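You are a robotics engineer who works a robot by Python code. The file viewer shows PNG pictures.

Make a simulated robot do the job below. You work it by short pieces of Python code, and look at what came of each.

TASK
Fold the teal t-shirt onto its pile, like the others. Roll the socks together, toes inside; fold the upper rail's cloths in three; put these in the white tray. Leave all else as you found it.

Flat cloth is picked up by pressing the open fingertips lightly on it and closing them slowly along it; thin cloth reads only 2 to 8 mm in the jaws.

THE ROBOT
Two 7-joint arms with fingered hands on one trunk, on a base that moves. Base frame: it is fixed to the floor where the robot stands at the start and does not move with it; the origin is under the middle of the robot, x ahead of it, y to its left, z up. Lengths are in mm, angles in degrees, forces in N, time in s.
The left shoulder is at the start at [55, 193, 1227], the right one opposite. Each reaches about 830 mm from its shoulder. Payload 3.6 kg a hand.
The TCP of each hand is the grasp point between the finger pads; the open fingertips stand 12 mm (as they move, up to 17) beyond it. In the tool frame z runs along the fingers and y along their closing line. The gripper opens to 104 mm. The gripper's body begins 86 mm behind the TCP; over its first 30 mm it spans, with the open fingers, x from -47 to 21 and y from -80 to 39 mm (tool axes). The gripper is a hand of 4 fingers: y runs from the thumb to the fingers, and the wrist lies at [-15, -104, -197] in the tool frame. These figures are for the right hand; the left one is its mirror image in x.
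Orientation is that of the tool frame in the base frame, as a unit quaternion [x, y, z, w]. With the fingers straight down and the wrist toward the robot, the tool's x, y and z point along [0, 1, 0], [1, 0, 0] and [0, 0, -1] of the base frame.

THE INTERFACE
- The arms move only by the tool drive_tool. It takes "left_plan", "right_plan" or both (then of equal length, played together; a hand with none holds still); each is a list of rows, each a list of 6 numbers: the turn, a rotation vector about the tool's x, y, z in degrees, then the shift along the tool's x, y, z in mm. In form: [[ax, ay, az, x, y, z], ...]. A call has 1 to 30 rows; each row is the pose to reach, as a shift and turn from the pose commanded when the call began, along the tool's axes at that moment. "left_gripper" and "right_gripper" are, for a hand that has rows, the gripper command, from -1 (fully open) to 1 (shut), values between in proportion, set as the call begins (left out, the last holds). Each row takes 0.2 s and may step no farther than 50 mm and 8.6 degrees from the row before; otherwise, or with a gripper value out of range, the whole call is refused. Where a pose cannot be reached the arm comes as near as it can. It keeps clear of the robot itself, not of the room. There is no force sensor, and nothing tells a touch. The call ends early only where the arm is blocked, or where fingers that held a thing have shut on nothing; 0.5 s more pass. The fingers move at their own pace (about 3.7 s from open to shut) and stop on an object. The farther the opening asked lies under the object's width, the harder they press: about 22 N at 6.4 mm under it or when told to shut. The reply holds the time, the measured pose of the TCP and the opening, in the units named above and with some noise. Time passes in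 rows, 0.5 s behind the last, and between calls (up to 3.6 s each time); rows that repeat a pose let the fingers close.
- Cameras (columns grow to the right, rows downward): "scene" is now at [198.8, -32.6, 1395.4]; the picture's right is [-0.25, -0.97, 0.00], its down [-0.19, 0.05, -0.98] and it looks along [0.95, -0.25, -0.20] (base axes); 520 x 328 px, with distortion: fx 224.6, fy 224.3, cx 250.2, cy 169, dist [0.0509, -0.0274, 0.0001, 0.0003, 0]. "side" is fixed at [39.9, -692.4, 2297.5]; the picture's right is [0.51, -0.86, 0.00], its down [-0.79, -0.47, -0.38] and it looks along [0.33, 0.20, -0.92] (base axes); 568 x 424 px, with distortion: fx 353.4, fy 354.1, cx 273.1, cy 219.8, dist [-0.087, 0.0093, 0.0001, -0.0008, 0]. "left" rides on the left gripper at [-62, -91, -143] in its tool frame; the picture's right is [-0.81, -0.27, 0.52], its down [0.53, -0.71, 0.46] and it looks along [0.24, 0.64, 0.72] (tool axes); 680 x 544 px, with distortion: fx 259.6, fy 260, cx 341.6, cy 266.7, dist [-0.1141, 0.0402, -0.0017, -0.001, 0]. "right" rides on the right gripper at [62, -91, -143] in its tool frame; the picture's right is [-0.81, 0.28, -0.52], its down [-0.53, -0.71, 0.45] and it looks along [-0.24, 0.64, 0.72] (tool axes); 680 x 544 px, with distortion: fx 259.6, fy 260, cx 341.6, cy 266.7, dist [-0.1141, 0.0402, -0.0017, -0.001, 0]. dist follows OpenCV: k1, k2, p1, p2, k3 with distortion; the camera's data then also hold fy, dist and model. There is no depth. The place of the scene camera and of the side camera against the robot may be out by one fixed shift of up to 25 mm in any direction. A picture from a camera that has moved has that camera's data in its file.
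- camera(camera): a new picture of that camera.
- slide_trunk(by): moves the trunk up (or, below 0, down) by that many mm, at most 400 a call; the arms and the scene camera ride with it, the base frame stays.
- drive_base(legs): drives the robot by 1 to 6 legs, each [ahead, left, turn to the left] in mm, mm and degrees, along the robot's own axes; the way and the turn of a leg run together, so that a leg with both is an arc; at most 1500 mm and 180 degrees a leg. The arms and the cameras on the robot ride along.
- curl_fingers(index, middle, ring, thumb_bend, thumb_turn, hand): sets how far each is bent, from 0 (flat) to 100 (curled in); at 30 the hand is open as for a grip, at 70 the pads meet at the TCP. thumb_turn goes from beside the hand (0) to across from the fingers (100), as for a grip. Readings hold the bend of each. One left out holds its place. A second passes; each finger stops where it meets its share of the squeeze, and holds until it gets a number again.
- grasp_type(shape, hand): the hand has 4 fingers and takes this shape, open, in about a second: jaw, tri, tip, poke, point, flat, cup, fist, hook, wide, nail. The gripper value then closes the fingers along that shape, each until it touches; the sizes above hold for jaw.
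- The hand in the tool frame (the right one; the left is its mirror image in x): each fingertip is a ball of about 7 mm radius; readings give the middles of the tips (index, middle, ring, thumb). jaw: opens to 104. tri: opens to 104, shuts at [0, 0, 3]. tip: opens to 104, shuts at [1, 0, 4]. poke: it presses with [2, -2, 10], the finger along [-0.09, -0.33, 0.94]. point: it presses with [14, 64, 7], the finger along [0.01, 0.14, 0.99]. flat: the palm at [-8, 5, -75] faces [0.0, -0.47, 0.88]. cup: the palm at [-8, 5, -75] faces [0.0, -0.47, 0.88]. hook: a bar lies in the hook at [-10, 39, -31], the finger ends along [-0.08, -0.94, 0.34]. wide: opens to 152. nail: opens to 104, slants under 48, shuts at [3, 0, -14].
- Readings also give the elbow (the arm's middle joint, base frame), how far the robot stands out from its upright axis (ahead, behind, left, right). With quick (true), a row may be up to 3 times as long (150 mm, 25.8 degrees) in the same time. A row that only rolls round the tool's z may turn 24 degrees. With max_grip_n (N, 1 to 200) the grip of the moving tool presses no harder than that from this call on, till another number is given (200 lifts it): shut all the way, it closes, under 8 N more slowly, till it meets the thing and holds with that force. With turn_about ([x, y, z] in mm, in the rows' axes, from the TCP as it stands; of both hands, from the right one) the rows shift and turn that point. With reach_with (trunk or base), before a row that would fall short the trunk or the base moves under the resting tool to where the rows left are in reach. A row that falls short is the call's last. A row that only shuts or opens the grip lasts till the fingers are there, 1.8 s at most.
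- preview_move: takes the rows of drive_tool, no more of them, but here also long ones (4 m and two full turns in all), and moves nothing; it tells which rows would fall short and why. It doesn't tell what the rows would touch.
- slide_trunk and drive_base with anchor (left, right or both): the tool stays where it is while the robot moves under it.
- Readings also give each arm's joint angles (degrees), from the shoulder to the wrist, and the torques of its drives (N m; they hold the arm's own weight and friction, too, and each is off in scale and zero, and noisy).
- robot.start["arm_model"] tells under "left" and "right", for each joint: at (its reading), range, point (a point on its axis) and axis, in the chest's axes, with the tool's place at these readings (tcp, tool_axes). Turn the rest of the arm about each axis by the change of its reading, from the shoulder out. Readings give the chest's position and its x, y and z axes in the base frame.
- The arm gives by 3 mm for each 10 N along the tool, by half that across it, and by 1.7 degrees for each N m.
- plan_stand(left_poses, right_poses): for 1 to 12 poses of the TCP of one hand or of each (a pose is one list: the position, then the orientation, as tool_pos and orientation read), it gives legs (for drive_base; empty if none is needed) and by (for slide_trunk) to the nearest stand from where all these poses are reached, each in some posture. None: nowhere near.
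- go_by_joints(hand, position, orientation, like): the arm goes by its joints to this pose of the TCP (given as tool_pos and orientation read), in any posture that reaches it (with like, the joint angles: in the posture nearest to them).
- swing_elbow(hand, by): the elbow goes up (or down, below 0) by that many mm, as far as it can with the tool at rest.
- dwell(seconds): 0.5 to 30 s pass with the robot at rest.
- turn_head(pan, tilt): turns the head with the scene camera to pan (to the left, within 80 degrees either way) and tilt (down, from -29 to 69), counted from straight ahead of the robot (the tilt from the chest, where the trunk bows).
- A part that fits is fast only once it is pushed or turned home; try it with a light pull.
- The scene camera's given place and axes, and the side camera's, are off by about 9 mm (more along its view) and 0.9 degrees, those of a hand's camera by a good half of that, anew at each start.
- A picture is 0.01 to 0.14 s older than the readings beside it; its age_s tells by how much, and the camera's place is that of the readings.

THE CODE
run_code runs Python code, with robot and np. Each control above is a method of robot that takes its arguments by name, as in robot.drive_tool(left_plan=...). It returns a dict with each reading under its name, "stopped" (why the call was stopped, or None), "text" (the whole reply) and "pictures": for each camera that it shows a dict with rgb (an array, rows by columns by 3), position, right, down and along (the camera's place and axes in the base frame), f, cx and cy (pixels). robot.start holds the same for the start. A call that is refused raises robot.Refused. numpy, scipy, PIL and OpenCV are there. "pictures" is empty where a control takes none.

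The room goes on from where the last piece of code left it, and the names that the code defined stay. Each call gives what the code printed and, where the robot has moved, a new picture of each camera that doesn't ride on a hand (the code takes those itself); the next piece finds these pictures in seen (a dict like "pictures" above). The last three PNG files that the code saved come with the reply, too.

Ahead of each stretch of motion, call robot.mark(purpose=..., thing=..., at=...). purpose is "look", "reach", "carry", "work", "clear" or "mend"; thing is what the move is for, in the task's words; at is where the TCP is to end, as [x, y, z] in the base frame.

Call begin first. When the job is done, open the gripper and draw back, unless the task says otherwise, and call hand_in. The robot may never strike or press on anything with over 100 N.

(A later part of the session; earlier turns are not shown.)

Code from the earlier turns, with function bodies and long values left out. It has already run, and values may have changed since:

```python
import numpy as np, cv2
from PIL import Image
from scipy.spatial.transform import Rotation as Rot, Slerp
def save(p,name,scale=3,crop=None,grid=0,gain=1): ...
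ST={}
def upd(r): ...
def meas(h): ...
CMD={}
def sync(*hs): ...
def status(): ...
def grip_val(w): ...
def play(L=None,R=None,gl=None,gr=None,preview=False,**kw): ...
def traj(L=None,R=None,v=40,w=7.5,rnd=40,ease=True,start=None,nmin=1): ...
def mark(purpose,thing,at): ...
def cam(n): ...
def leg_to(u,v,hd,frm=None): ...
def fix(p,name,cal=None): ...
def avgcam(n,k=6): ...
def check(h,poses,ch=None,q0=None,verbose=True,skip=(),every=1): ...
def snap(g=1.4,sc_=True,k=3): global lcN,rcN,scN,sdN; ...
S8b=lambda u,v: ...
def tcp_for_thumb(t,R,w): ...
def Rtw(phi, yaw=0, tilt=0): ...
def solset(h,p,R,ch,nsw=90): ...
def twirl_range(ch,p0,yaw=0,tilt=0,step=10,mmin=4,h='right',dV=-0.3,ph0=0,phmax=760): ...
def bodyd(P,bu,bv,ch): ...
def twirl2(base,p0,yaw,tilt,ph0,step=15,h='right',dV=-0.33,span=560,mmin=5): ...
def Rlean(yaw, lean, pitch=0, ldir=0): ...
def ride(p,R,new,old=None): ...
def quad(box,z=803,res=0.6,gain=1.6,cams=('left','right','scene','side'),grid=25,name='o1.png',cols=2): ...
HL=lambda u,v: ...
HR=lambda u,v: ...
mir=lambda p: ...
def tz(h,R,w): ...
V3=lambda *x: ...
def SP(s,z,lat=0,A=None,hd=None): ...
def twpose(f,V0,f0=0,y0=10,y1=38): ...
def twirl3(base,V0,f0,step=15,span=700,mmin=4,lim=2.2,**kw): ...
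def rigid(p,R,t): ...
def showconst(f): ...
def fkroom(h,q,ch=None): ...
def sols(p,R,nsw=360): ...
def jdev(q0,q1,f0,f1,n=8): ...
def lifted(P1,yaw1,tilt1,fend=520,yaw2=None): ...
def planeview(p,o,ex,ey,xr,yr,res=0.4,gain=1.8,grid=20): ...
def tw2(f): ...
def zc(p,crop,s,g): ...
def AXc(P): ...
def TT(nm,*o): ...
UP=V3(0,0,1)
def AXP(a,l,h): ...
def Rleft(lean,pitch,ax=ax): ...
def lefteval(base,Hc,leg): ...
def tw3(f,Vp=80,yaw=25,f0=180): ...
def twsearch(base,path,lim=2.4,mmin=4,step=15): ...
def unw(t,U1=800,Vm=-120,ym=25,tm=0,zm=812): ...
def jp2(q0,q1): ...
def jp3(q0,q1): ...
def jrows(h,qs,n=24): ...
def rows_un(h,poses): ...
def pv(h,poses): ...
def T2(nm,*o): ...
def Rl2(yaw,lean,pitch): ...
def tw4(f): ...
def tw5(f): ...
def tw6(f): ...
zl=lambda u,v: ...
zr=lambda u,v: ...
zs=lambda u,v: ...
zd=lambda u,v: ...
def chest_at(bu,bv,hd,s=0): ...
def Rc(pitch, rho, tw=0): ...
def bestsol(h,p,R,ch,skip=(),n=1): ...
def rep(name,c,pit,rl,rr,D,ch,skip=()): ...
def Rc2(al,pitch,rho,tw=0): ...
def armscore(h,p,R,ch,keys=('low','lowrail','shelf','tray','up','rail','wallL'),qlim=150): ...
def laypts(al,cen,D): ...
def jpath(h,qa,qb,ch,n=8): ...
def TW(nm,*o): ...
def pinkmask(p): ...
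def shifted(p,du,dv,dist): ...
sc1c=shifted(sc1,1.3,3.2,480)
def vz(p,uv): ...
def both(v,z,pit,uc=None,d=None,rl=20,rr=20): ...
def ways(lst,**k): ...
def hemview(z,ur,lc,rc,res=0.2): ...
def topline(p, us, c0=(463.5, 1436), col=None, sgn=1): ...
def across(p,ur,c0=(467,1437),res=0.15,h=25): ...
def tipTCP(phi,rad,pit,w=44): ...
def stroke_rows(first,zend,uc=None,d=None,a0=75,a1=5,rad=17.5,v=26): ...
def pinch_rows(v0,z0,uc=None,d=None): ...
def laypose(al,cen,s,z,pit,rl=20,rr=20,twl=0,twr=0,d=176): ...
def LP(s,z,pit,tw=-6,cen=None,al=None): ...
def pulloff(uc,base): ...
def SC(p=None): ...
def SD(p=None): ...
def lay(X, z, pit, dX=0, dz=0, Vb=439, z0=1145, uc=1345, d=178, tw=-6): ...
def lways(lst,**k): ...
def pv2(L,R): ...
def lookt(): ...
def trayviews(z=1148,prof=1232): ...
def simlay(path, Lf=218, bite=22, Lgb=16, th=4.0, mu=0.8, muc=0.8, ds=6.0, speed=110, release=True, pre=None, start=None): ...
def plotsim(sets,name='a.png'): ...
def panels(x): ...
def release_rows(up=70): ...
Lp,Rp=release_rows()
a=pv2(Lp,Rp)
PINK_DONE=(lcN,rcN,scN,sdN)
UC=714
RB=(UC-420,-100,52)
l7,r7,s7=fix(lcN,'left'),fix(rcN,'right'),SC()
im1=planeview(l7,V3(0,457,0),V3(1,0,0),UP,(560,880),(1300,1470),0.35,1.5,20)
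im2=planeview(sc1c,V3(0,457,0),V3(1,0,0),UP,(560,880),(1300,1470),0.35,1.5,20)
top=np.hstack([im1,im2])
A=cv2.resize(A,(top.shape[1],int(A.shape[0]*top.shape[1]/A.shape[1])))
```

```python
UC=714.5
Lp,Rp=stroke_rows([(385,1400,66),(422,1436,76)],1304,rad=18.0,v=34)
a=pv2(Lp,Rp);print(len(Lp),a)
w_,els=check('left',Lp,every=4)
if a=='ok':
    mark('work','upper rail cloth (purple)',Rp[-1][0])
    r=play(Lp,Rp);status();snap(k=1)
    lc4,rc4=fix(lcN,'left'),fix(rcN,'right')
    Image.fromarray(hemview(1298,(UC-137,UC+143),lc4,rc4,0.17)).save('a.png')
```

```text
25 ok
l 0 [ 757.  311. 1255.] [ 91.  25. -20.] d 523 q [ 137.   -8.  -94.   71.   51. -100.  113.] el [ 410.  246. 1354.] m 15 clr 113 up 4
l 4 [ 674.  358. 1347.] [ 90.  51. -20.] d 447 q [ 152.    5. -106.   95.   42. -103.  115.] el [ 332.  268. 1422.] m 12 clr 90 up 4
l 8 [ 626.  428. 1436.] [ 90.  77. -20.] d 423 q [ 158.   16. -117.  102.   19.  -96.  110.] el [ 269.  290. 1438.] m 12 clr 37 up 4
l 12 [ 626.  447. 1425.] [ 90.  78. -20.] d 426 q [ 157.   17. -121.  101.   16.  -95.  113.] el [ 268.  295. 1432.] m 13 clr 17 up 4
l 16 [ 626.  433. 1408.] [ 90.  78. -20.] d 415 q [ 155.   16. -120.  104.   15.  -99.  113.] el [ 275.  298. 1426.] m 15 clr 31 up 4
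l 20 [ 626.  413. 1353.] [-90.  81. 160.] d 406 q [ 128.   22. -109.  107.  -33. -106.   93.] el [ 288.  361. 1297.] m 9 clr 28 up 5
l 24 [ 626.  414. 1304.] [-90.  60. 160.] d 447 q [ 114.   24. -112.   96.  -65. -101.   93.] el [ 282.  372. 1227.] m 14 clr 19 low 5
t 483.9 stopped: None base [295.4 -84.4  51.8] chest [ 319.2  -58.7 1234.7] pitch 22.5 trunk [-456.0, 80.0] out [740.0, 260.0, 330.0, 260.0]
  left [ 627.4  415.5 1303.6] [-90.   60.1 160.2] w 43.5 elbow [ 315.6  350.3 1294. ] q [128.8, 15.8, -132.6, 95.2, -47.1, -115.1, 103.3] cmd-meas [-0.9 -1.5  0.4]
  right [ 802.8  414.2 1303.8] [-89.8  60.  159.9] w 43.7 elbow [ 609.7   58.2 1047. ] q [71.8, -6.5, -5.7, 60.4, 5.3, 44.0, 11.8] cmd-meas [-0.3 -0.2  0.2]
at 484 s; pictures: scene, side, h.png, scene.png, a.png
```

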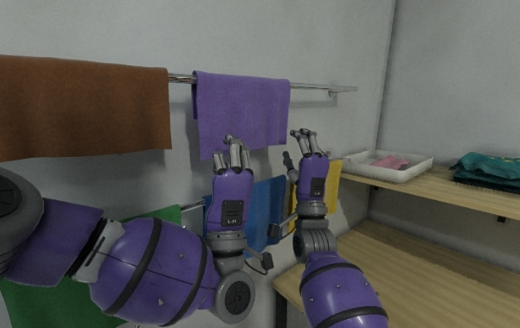

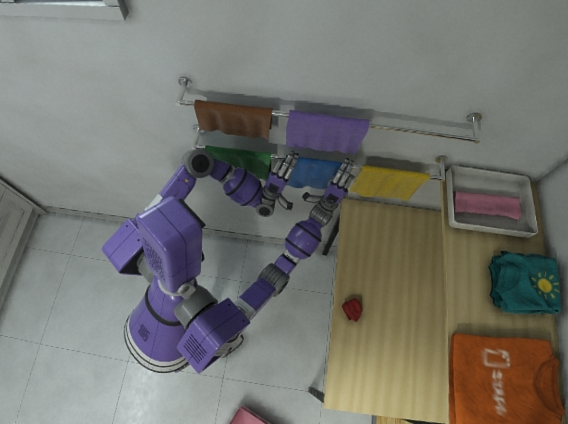

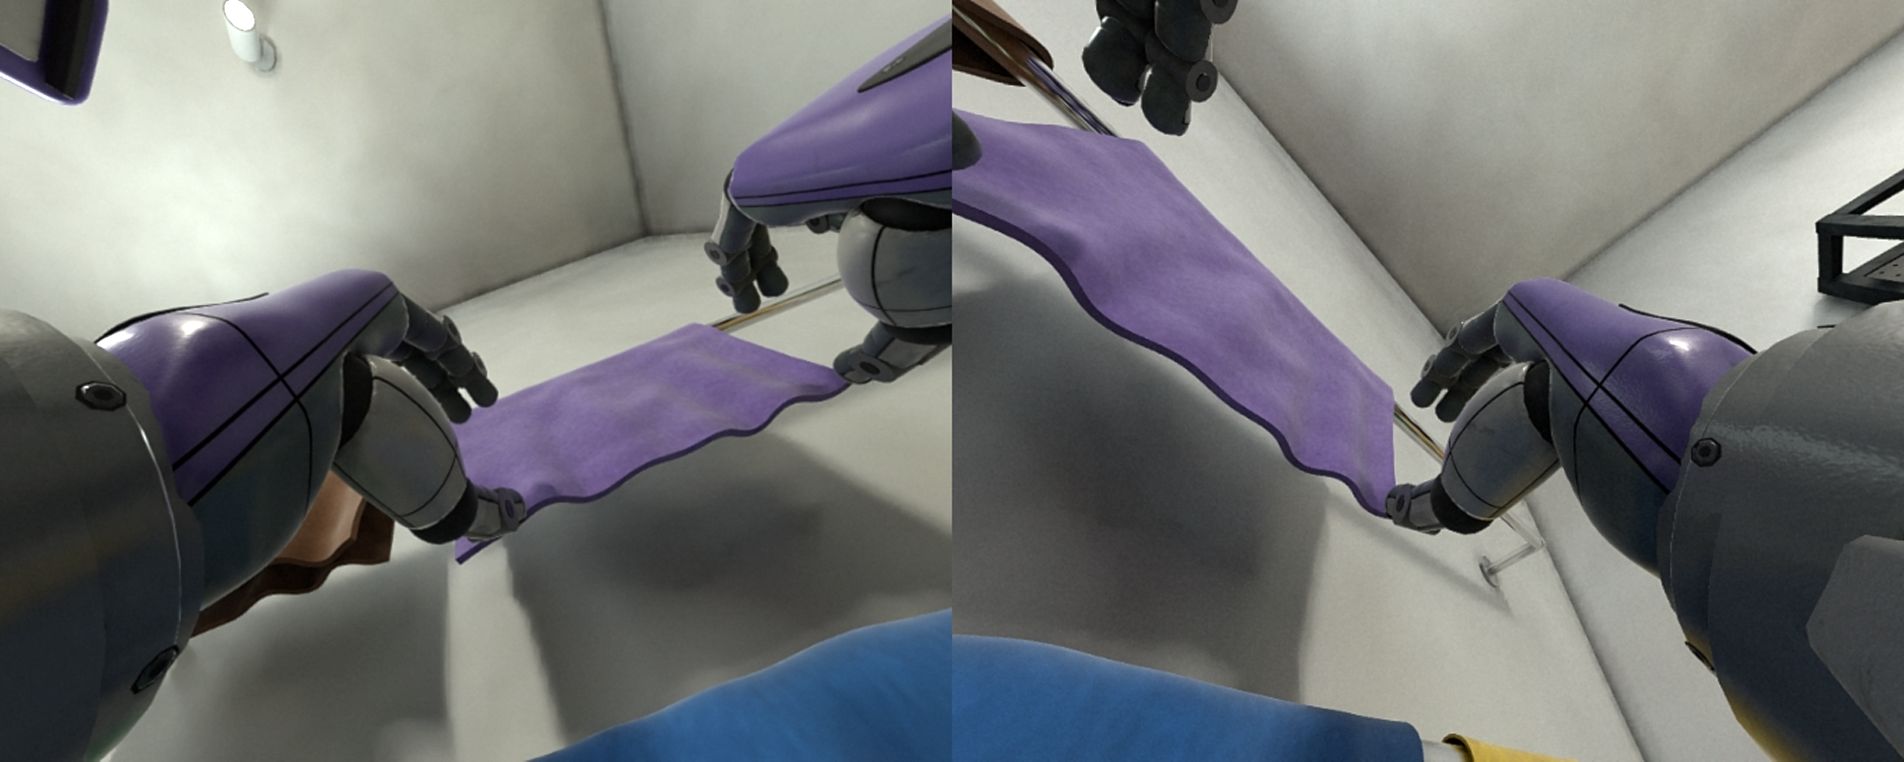

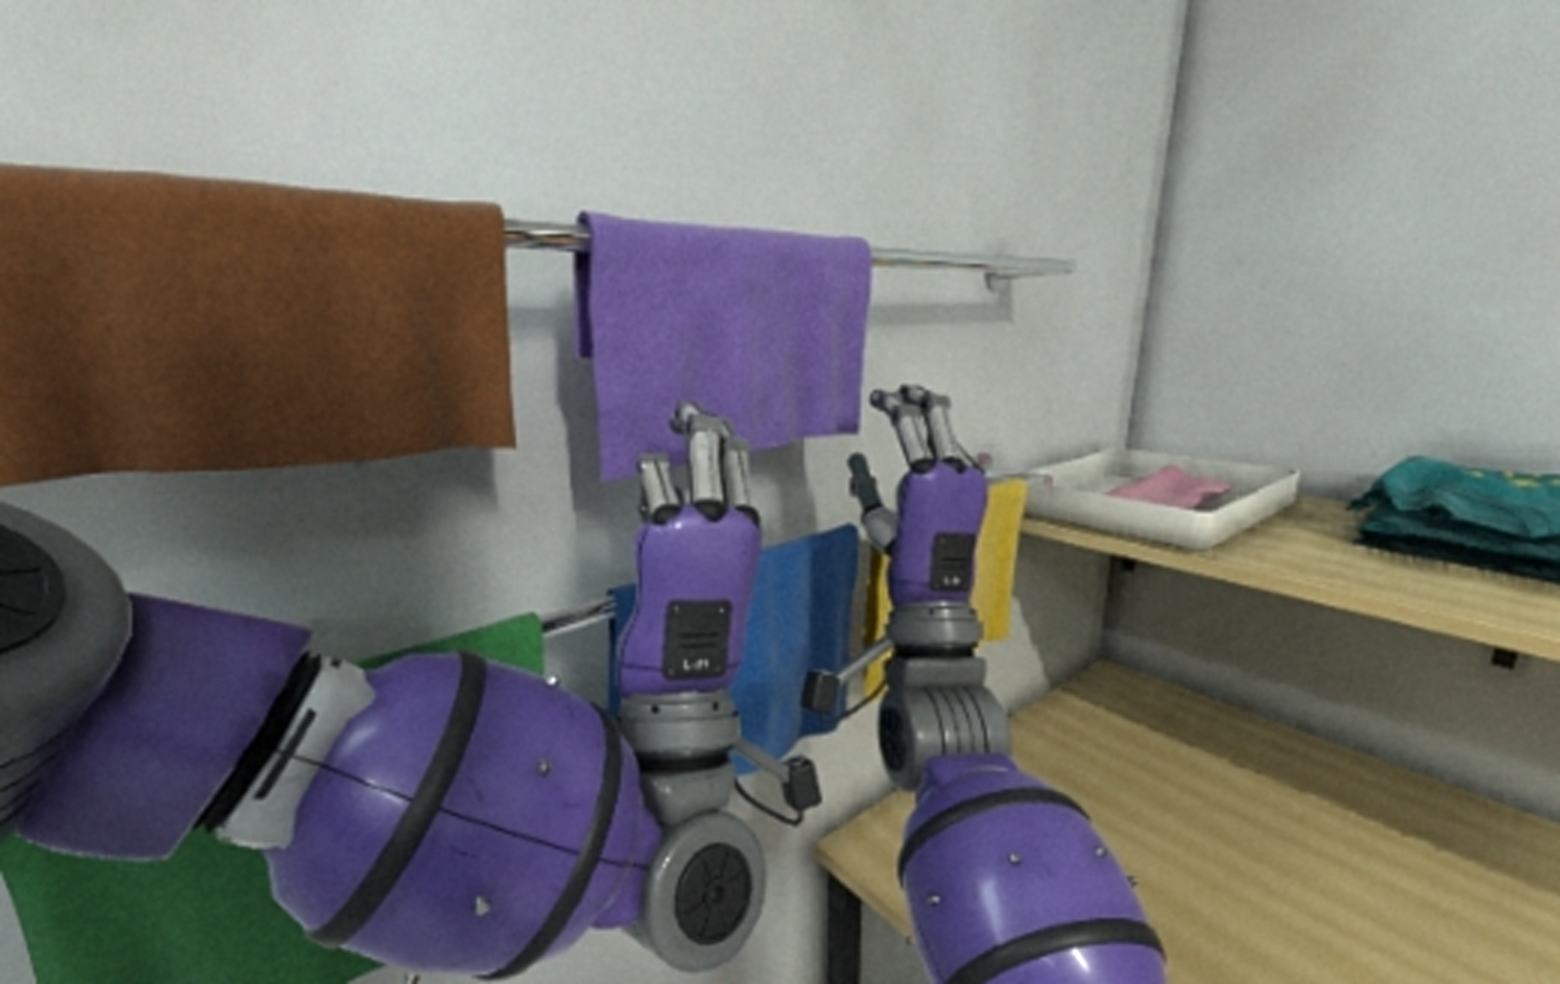

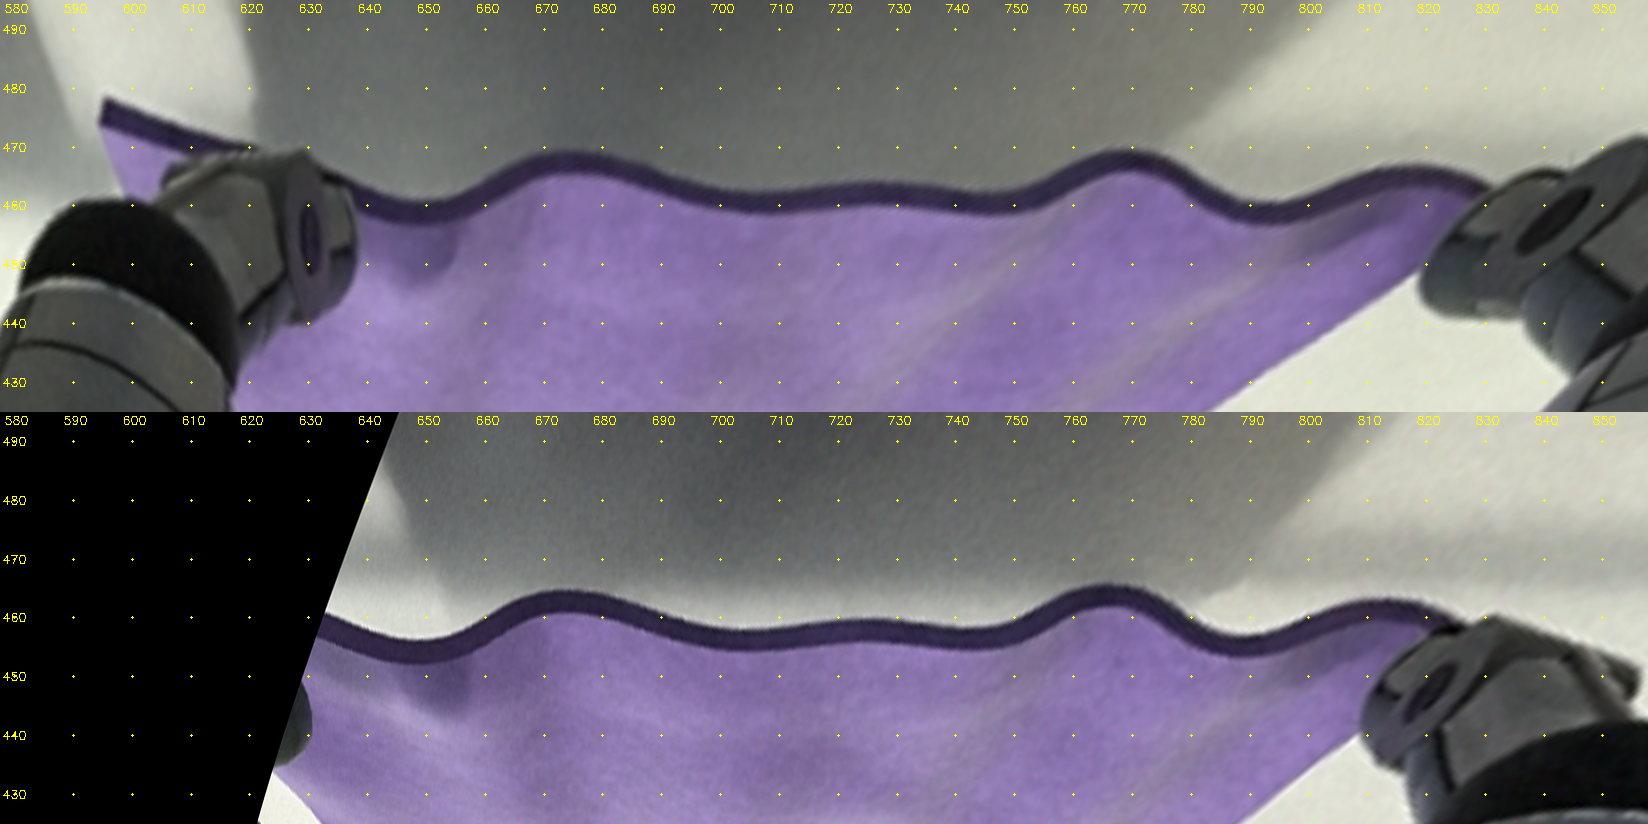

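```python
s8=SC()
Image.fromarray(planeview(s8,V3(0,457,0),V3(1,0,0),UP,(570,860),(1270,1460),0.25,1.5,10)).save('a.png')
TW('BL',(lc4,(457/1.4,561/1.4)),(s8,(601/3,481/3)))
TW('backL',(SD(),(285.5,131.5)),(s8,(579/3,357/3)))
```

```text
BL [ 596.5  466.8 1288.3] err [1. 1.]
backL [ 588.1  457.8 1367.3] err [4.6 4.6]
at 484 s; pictures: a.png
```

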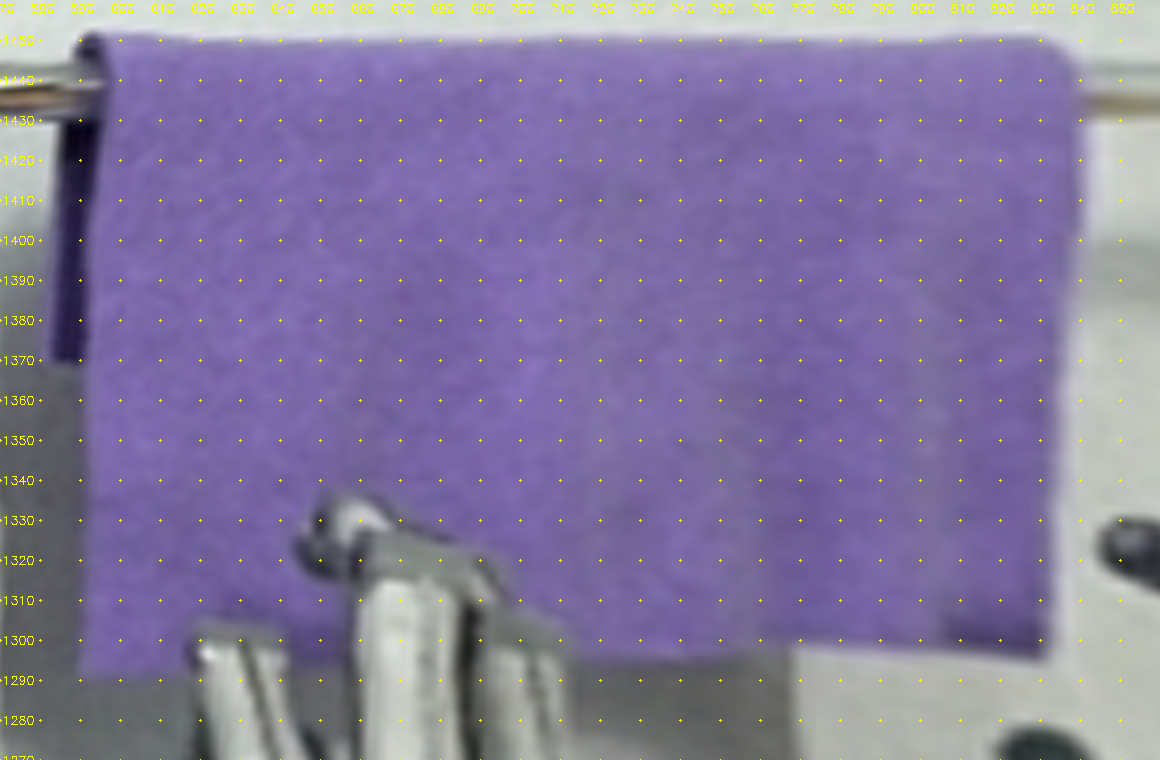

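```python
def offs(LR,dl,dr): return [(p+dl,R) for p,R in LR[0]],[(p+dr,R) for p,R in LR[1]]
def take_hem(name,dl,dr):
    Lp,Rp=traj(*offs(ways([(435,1310,120),(457,1312,120),(457,1336,120)]),dl,dr),v=[14,13,9],rnd=6)
    a=pv2(Lp,Rp);print(len(Lp),a);assert a=='ok'
    mark('reach',name,Rp[-1][0])
    play(Lp,Rp,gl=grip_val(56),gr=grip_val(56))
    global MID;MID=(cam('left'),cam('right'))
    Lp,Rp=offs(pinch_rows(457,1336),dl,dr)
    play(Lp,Rp,gl=1,gr=1,max_grip_n=12)
take_hem('upper rail cloth (purple)',V3(0,0,-6),V3(0,-2,-2))
status();snap(k=1);print(ST['left_fingertips'],ST['right_fingertips'])
save(np.hstack([MID[0]['rgb'],MID[1]['rgb']]),'m.png',1.2,gain=1.4)
```

```text
7 ok
t 491.7 stopped: None base [295.4 -84.4  51.8] chest [ 319.3  -58.7 1234.4] pitch 22.5 trunk [-456.0, 80.0] out [760.0, 260.0, 380.0, 260.0]
  left [ 627.3  463.3 1315.7] [-89.9  60.1 160. ] w 0.0 elbow [ 278.3  372.5 1244. ] q [118.2, 25.1, -115.5, 88.2, -60.4, -98.7, 102.6] cmd-meas [-0.8 -0.3  0.3]
  right [ 803.2  460.9 1319.4] [-89.8  60.  159.9] w 0.0 elbow [ 644.6   79.4 1115. ] q [86.9, -1.7, -29.8, 38.7, 36.4, 56.4, -0.2] cmd-meas [-0.7  0.1  0.6]
[[-9.5, 2.5, 4.5], [6.7, 4.0, 4.6], [25.2, -4.1, -66.6], [0.5, -9.3, 4.0]] [[9.5, 2.8, 3.9], [-11.4, 1.5, 5.3], [-25.3, -4.1, -65.0], [0.1, -9.4, 4.9]]
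at 492 s; pictures: scene, side, h.png, scene.png, m.png
```

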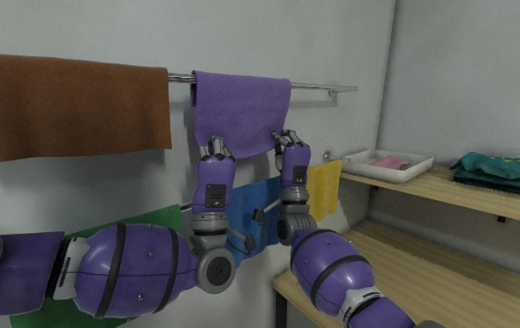

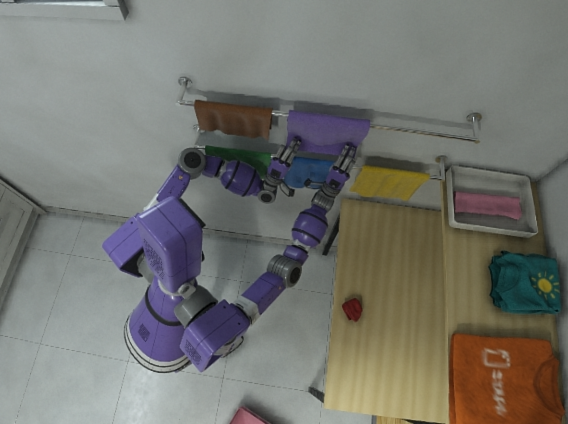

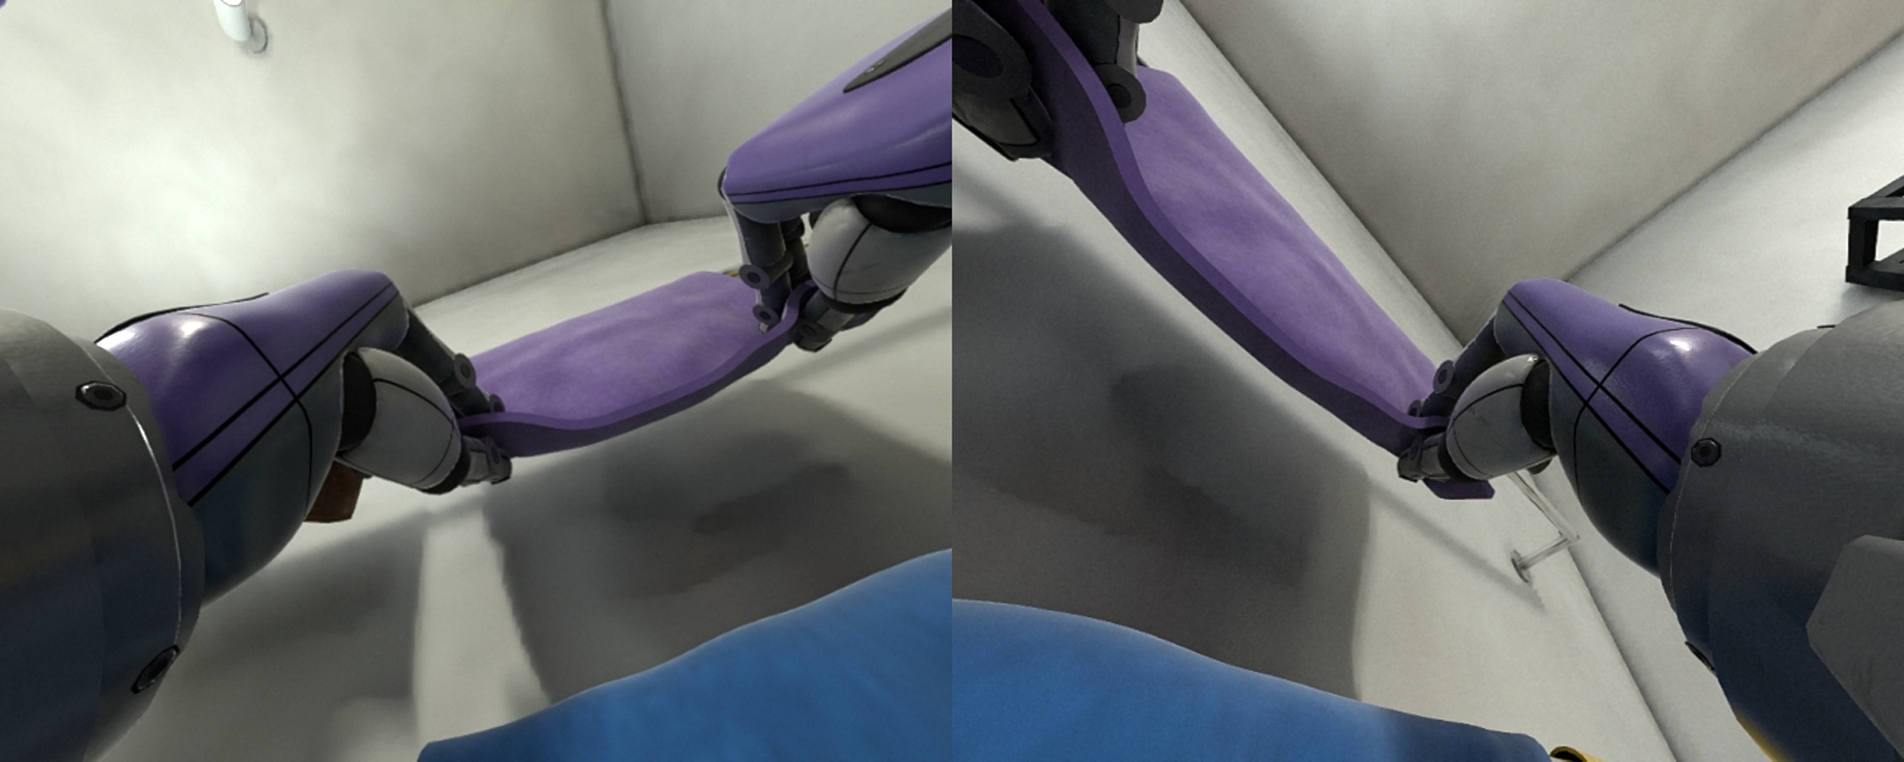

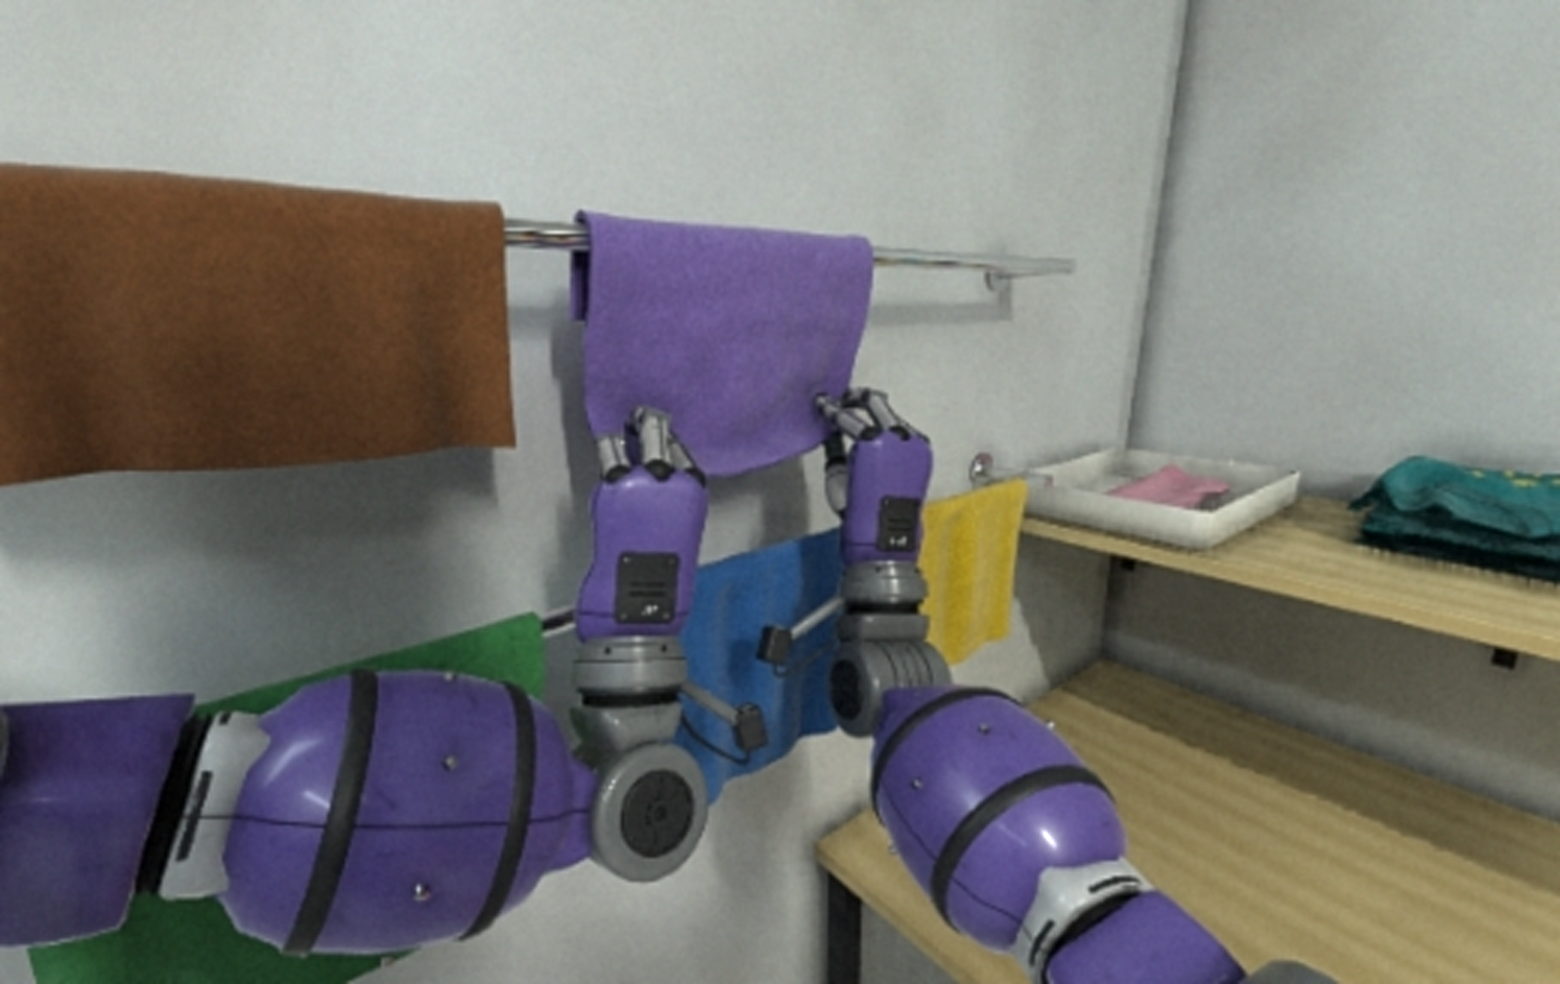

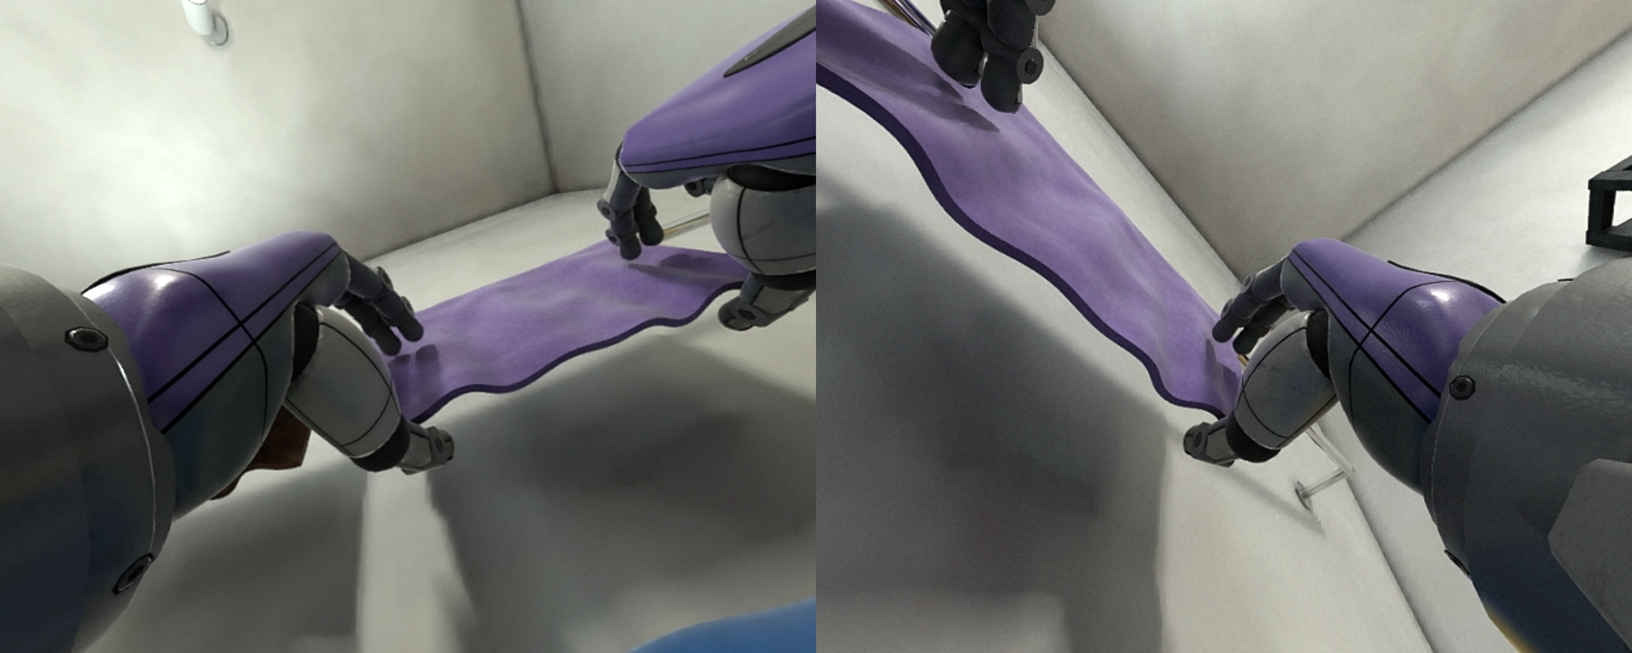

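```python
Lp,Rp=pulloff(UC,None)
a=pv2(Lp,Rp);print(len(Lp),a)
if a=='ok':
    mark('carry','upper rail cloth (purple)',LP(10,1470,55)[1][0])
    r=play(Lp,Rp)
    sdm=cam('side');scm=cam('scene')
    save(np.hstack([cv2.resize(scm['rgb'],(672,424)),sdm['rgb']]),'m.png',1.4,gain=1.3)
    status()
```

```text
20 ok
t 496.5 stopped: None base [295.4 -84.4  51.8] chest [ 319.1  -58.8 1234.9] pitch 22.5 trunk [-456.0, 80.0] out [780.0, 260.0, 260.0, 380.0]
  left [ 759.2  351.7 1469.5] [ 92.3  55.  -22.3] w 0.0 elbow [ 411.8  207.1 1393. ] q [145.9, -13.1, -86.4, 51.9, 24.3, -91.9, 86.5] cmd-meas [-0.9  0.1  0.5]
  right [ 933.4  376.  1469.2] [ 92.2  55.1 -22.2] w 0.0 elbow [ 731.9   13.6 1291. ] q [119.4, 17.1, -13.9, 44.0, 54.9, -51.0, -35.5] cmd-meas [-0.7 -0.3  0.8]
at 498 s; pictures: scene, side, m.png
```

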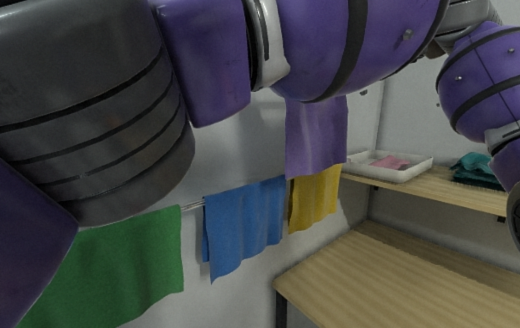

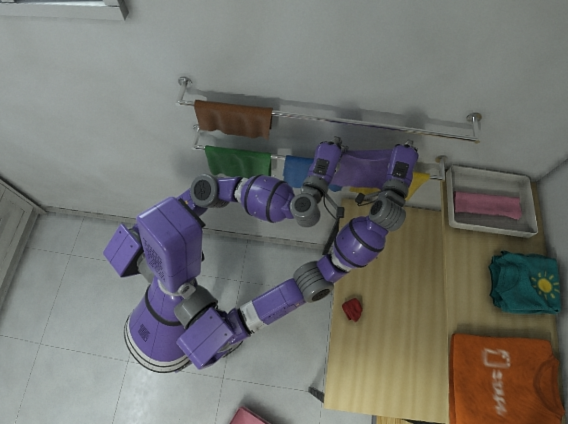

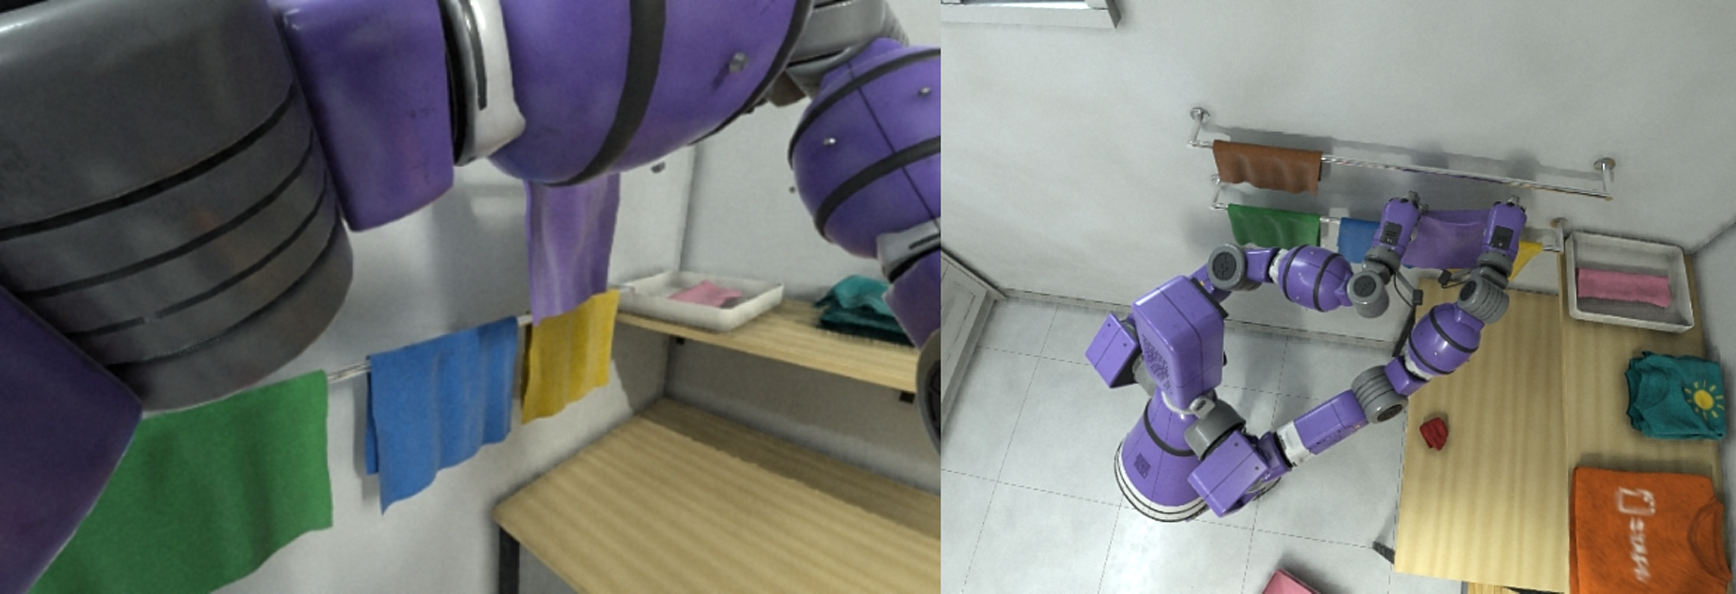

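```python
r=upd(robot.drive_base(legs=[leg_to(720,60,42)]));sync()
status()
def hangview():
    snap(k=1,sc_=False)
    pl,pr=meas('left')[0],meas('right')[0];ex=(pr-pl);ex[2]=0;ex/=ex[0];o=V3(0,pl[1]-ex[1]*pl[0],0)
    ims=[planeview(c,o,ex,UP,(1190,1500),(1200,1510),0.5,1.5,20) for c in(SC(),fix(lcN,'left'),fix(rcN,'right'))]
    l6,r6=fix(lcN,'left'),fix(rcN,'right');pl,Rl_=meas('left');pr,Rr_=meas('right')
    im2=[planeview(l6,pl+Rl_@[0,-3,0],-Rl_[:,0],-Rl_[:,2],(-50,74),(-40,50),0.2,1.8,10),planeview(l6,pr+Rr_@[0,-2,0],-Rr_[:,0],-Rr_[:,2],(-74,50),(-40,50),0.2,1.8,10),planeview(r6,pr+Rr_@[0,-2,0],-Rr_[:,0],-Rr_[:,2],(-74,50),(-40,50),0.2,1.8,10)]
    Image.fromarray(np.vstack([np.hstack(ims),np.hstack(im2)])).save('a.png')
hangview()
```

```text
t 504.6 stopped: None base [717.1  50.8  41.7] chest [ 744.3   77.5 1234.9] pitch 22.4 trunk [-456.0, 80.0] out [780.0, 260.0, 260.0, 380.0]
  left [1248.5  406.6 1470.3] [ 82.3  55.1 -22.4] w 0.0 elbow [ 881.3  324.  1392. ] q [145.9, -13.2, -86.4, 51.7, 24.2, -91.8, 86.4] cmd-meas [0. 0. 0.]
  right [1423.8  400.1 1469.7] [ 81.9  54.9 -21.9] w 0.0 elbow [1163.3   78.1 1293. ] q [119.6, 17.1, -14.0, 43.8, 54.7, -51.2, -35.3] cmd-meas [0. 0. 0.]
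at 506 s; pictures: scene, side, h.png, a.png
```

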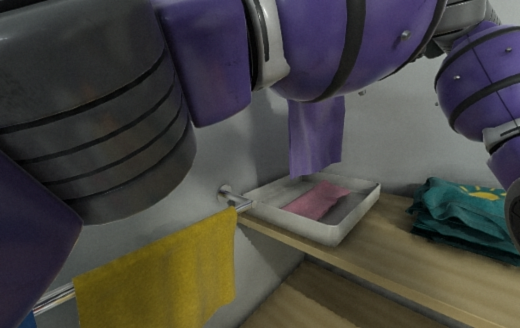

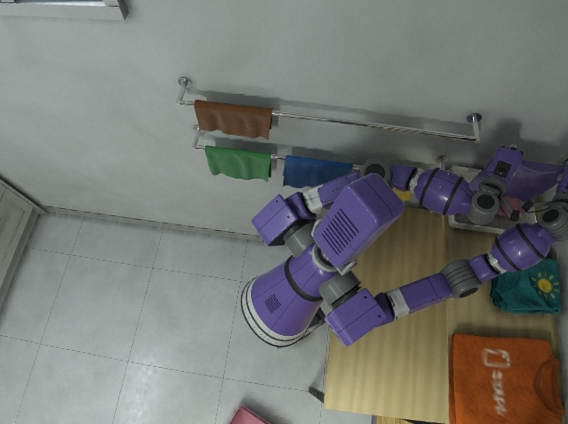

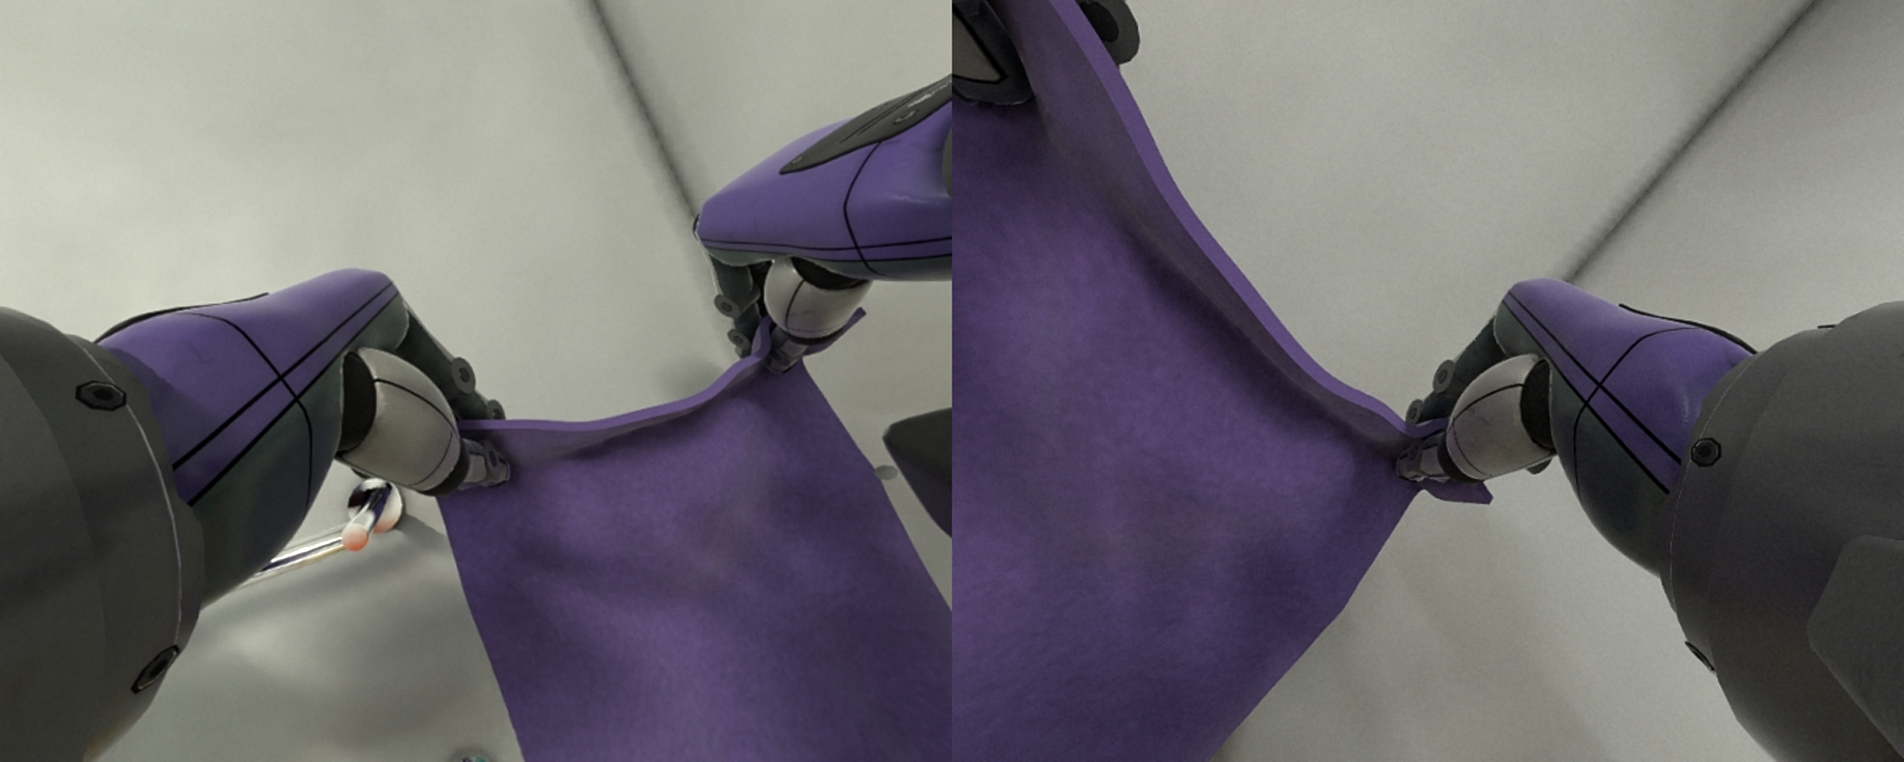

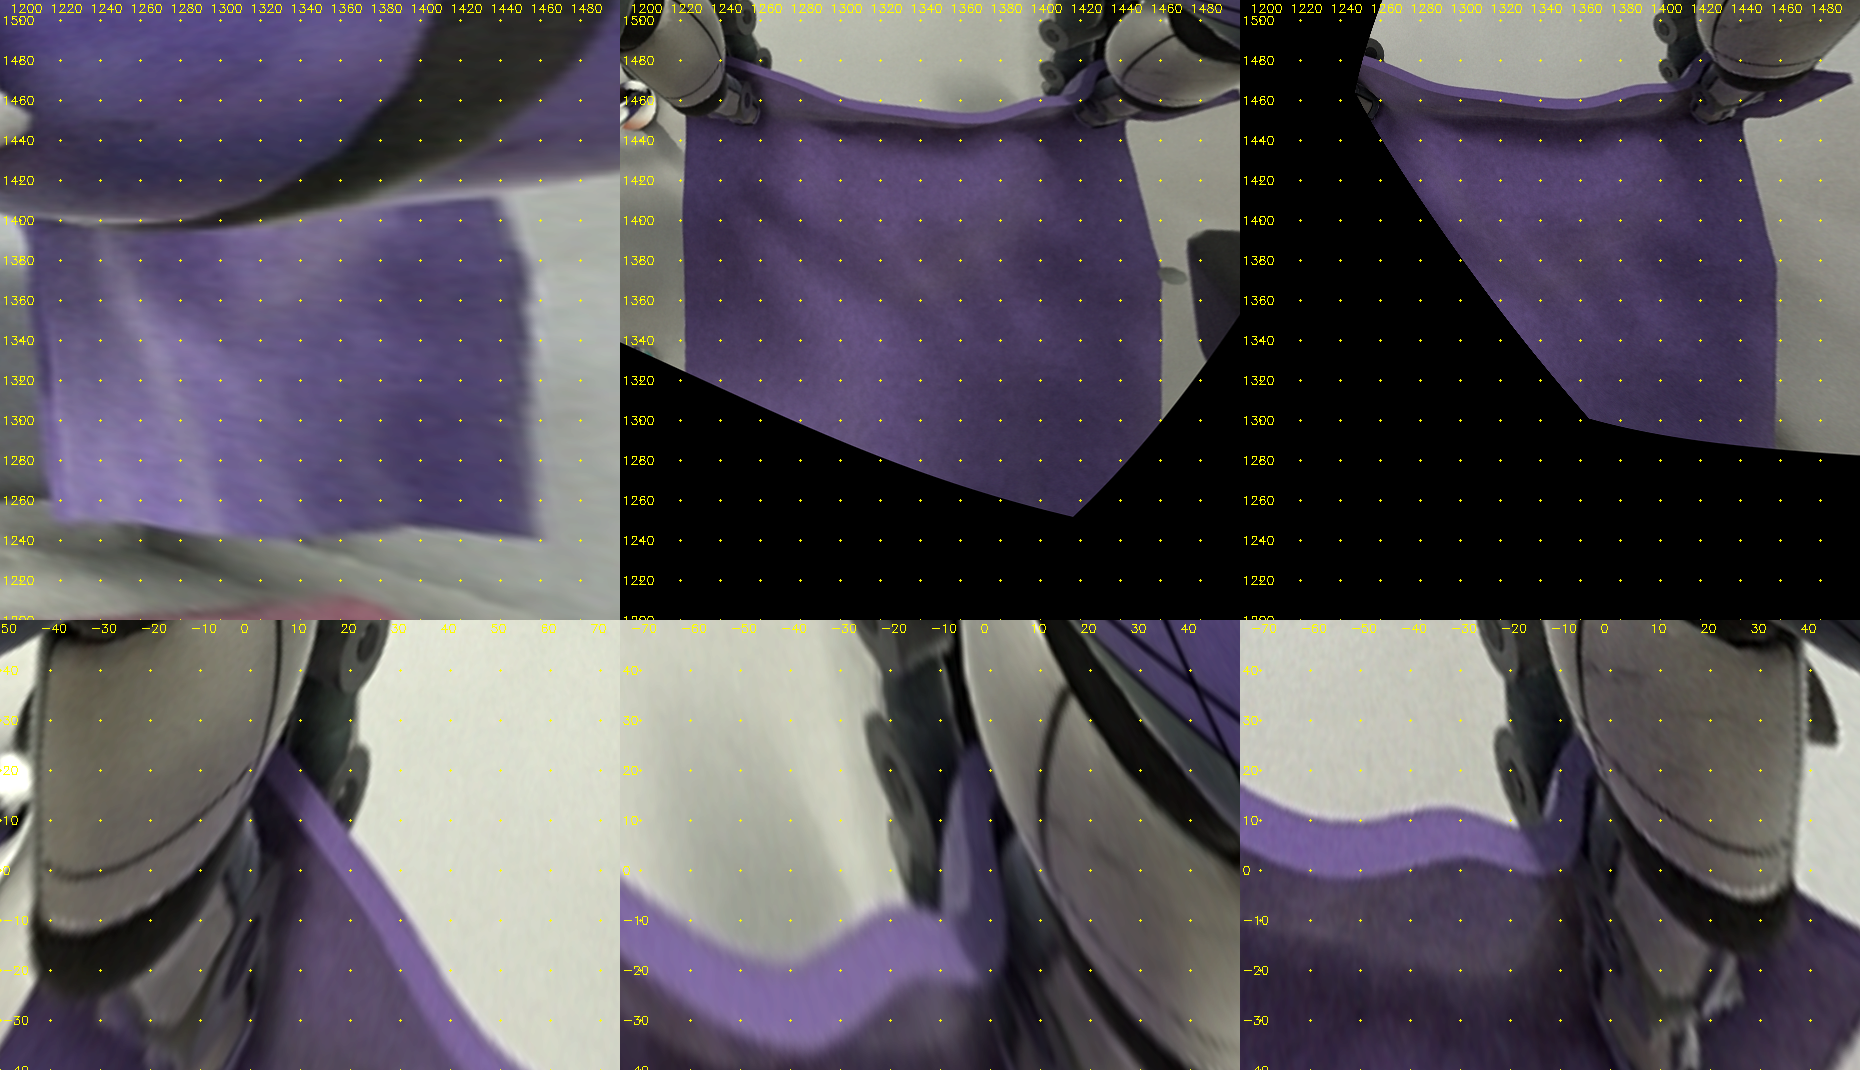

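```python
scA=avgcam('scene',6)
save(scA,'a.png',10,crop=(265,160,375,240),grid=10,gain=1.5)
l9,r9=fix(PINK_DONE[0],'left'),fix(PINK_DONE[1],'right')
Image.fromarray(np.hstack([zc(PINK_DONE[0],(320,220,600,440),4,2.0),zc(PINK_DONE[1],(100,200,320,420),4,2.0)])).save('b.png')
TW('far right',(l9,(704/1.4,344/1.4)),(r9,((1369-952)/1.4,433/1.4)))
TW('near right',(l9,(785/1.4,404/1.4)),(r9,((1346-952)/1.4,546/1.4)))
```

```text
far right [1431.5  408.3 1205.9] err [1. 1.]
near right [1469.7  371.  1152.5] err [0.5 0.5]
at 506 s; pictures: a.png, b.png
```

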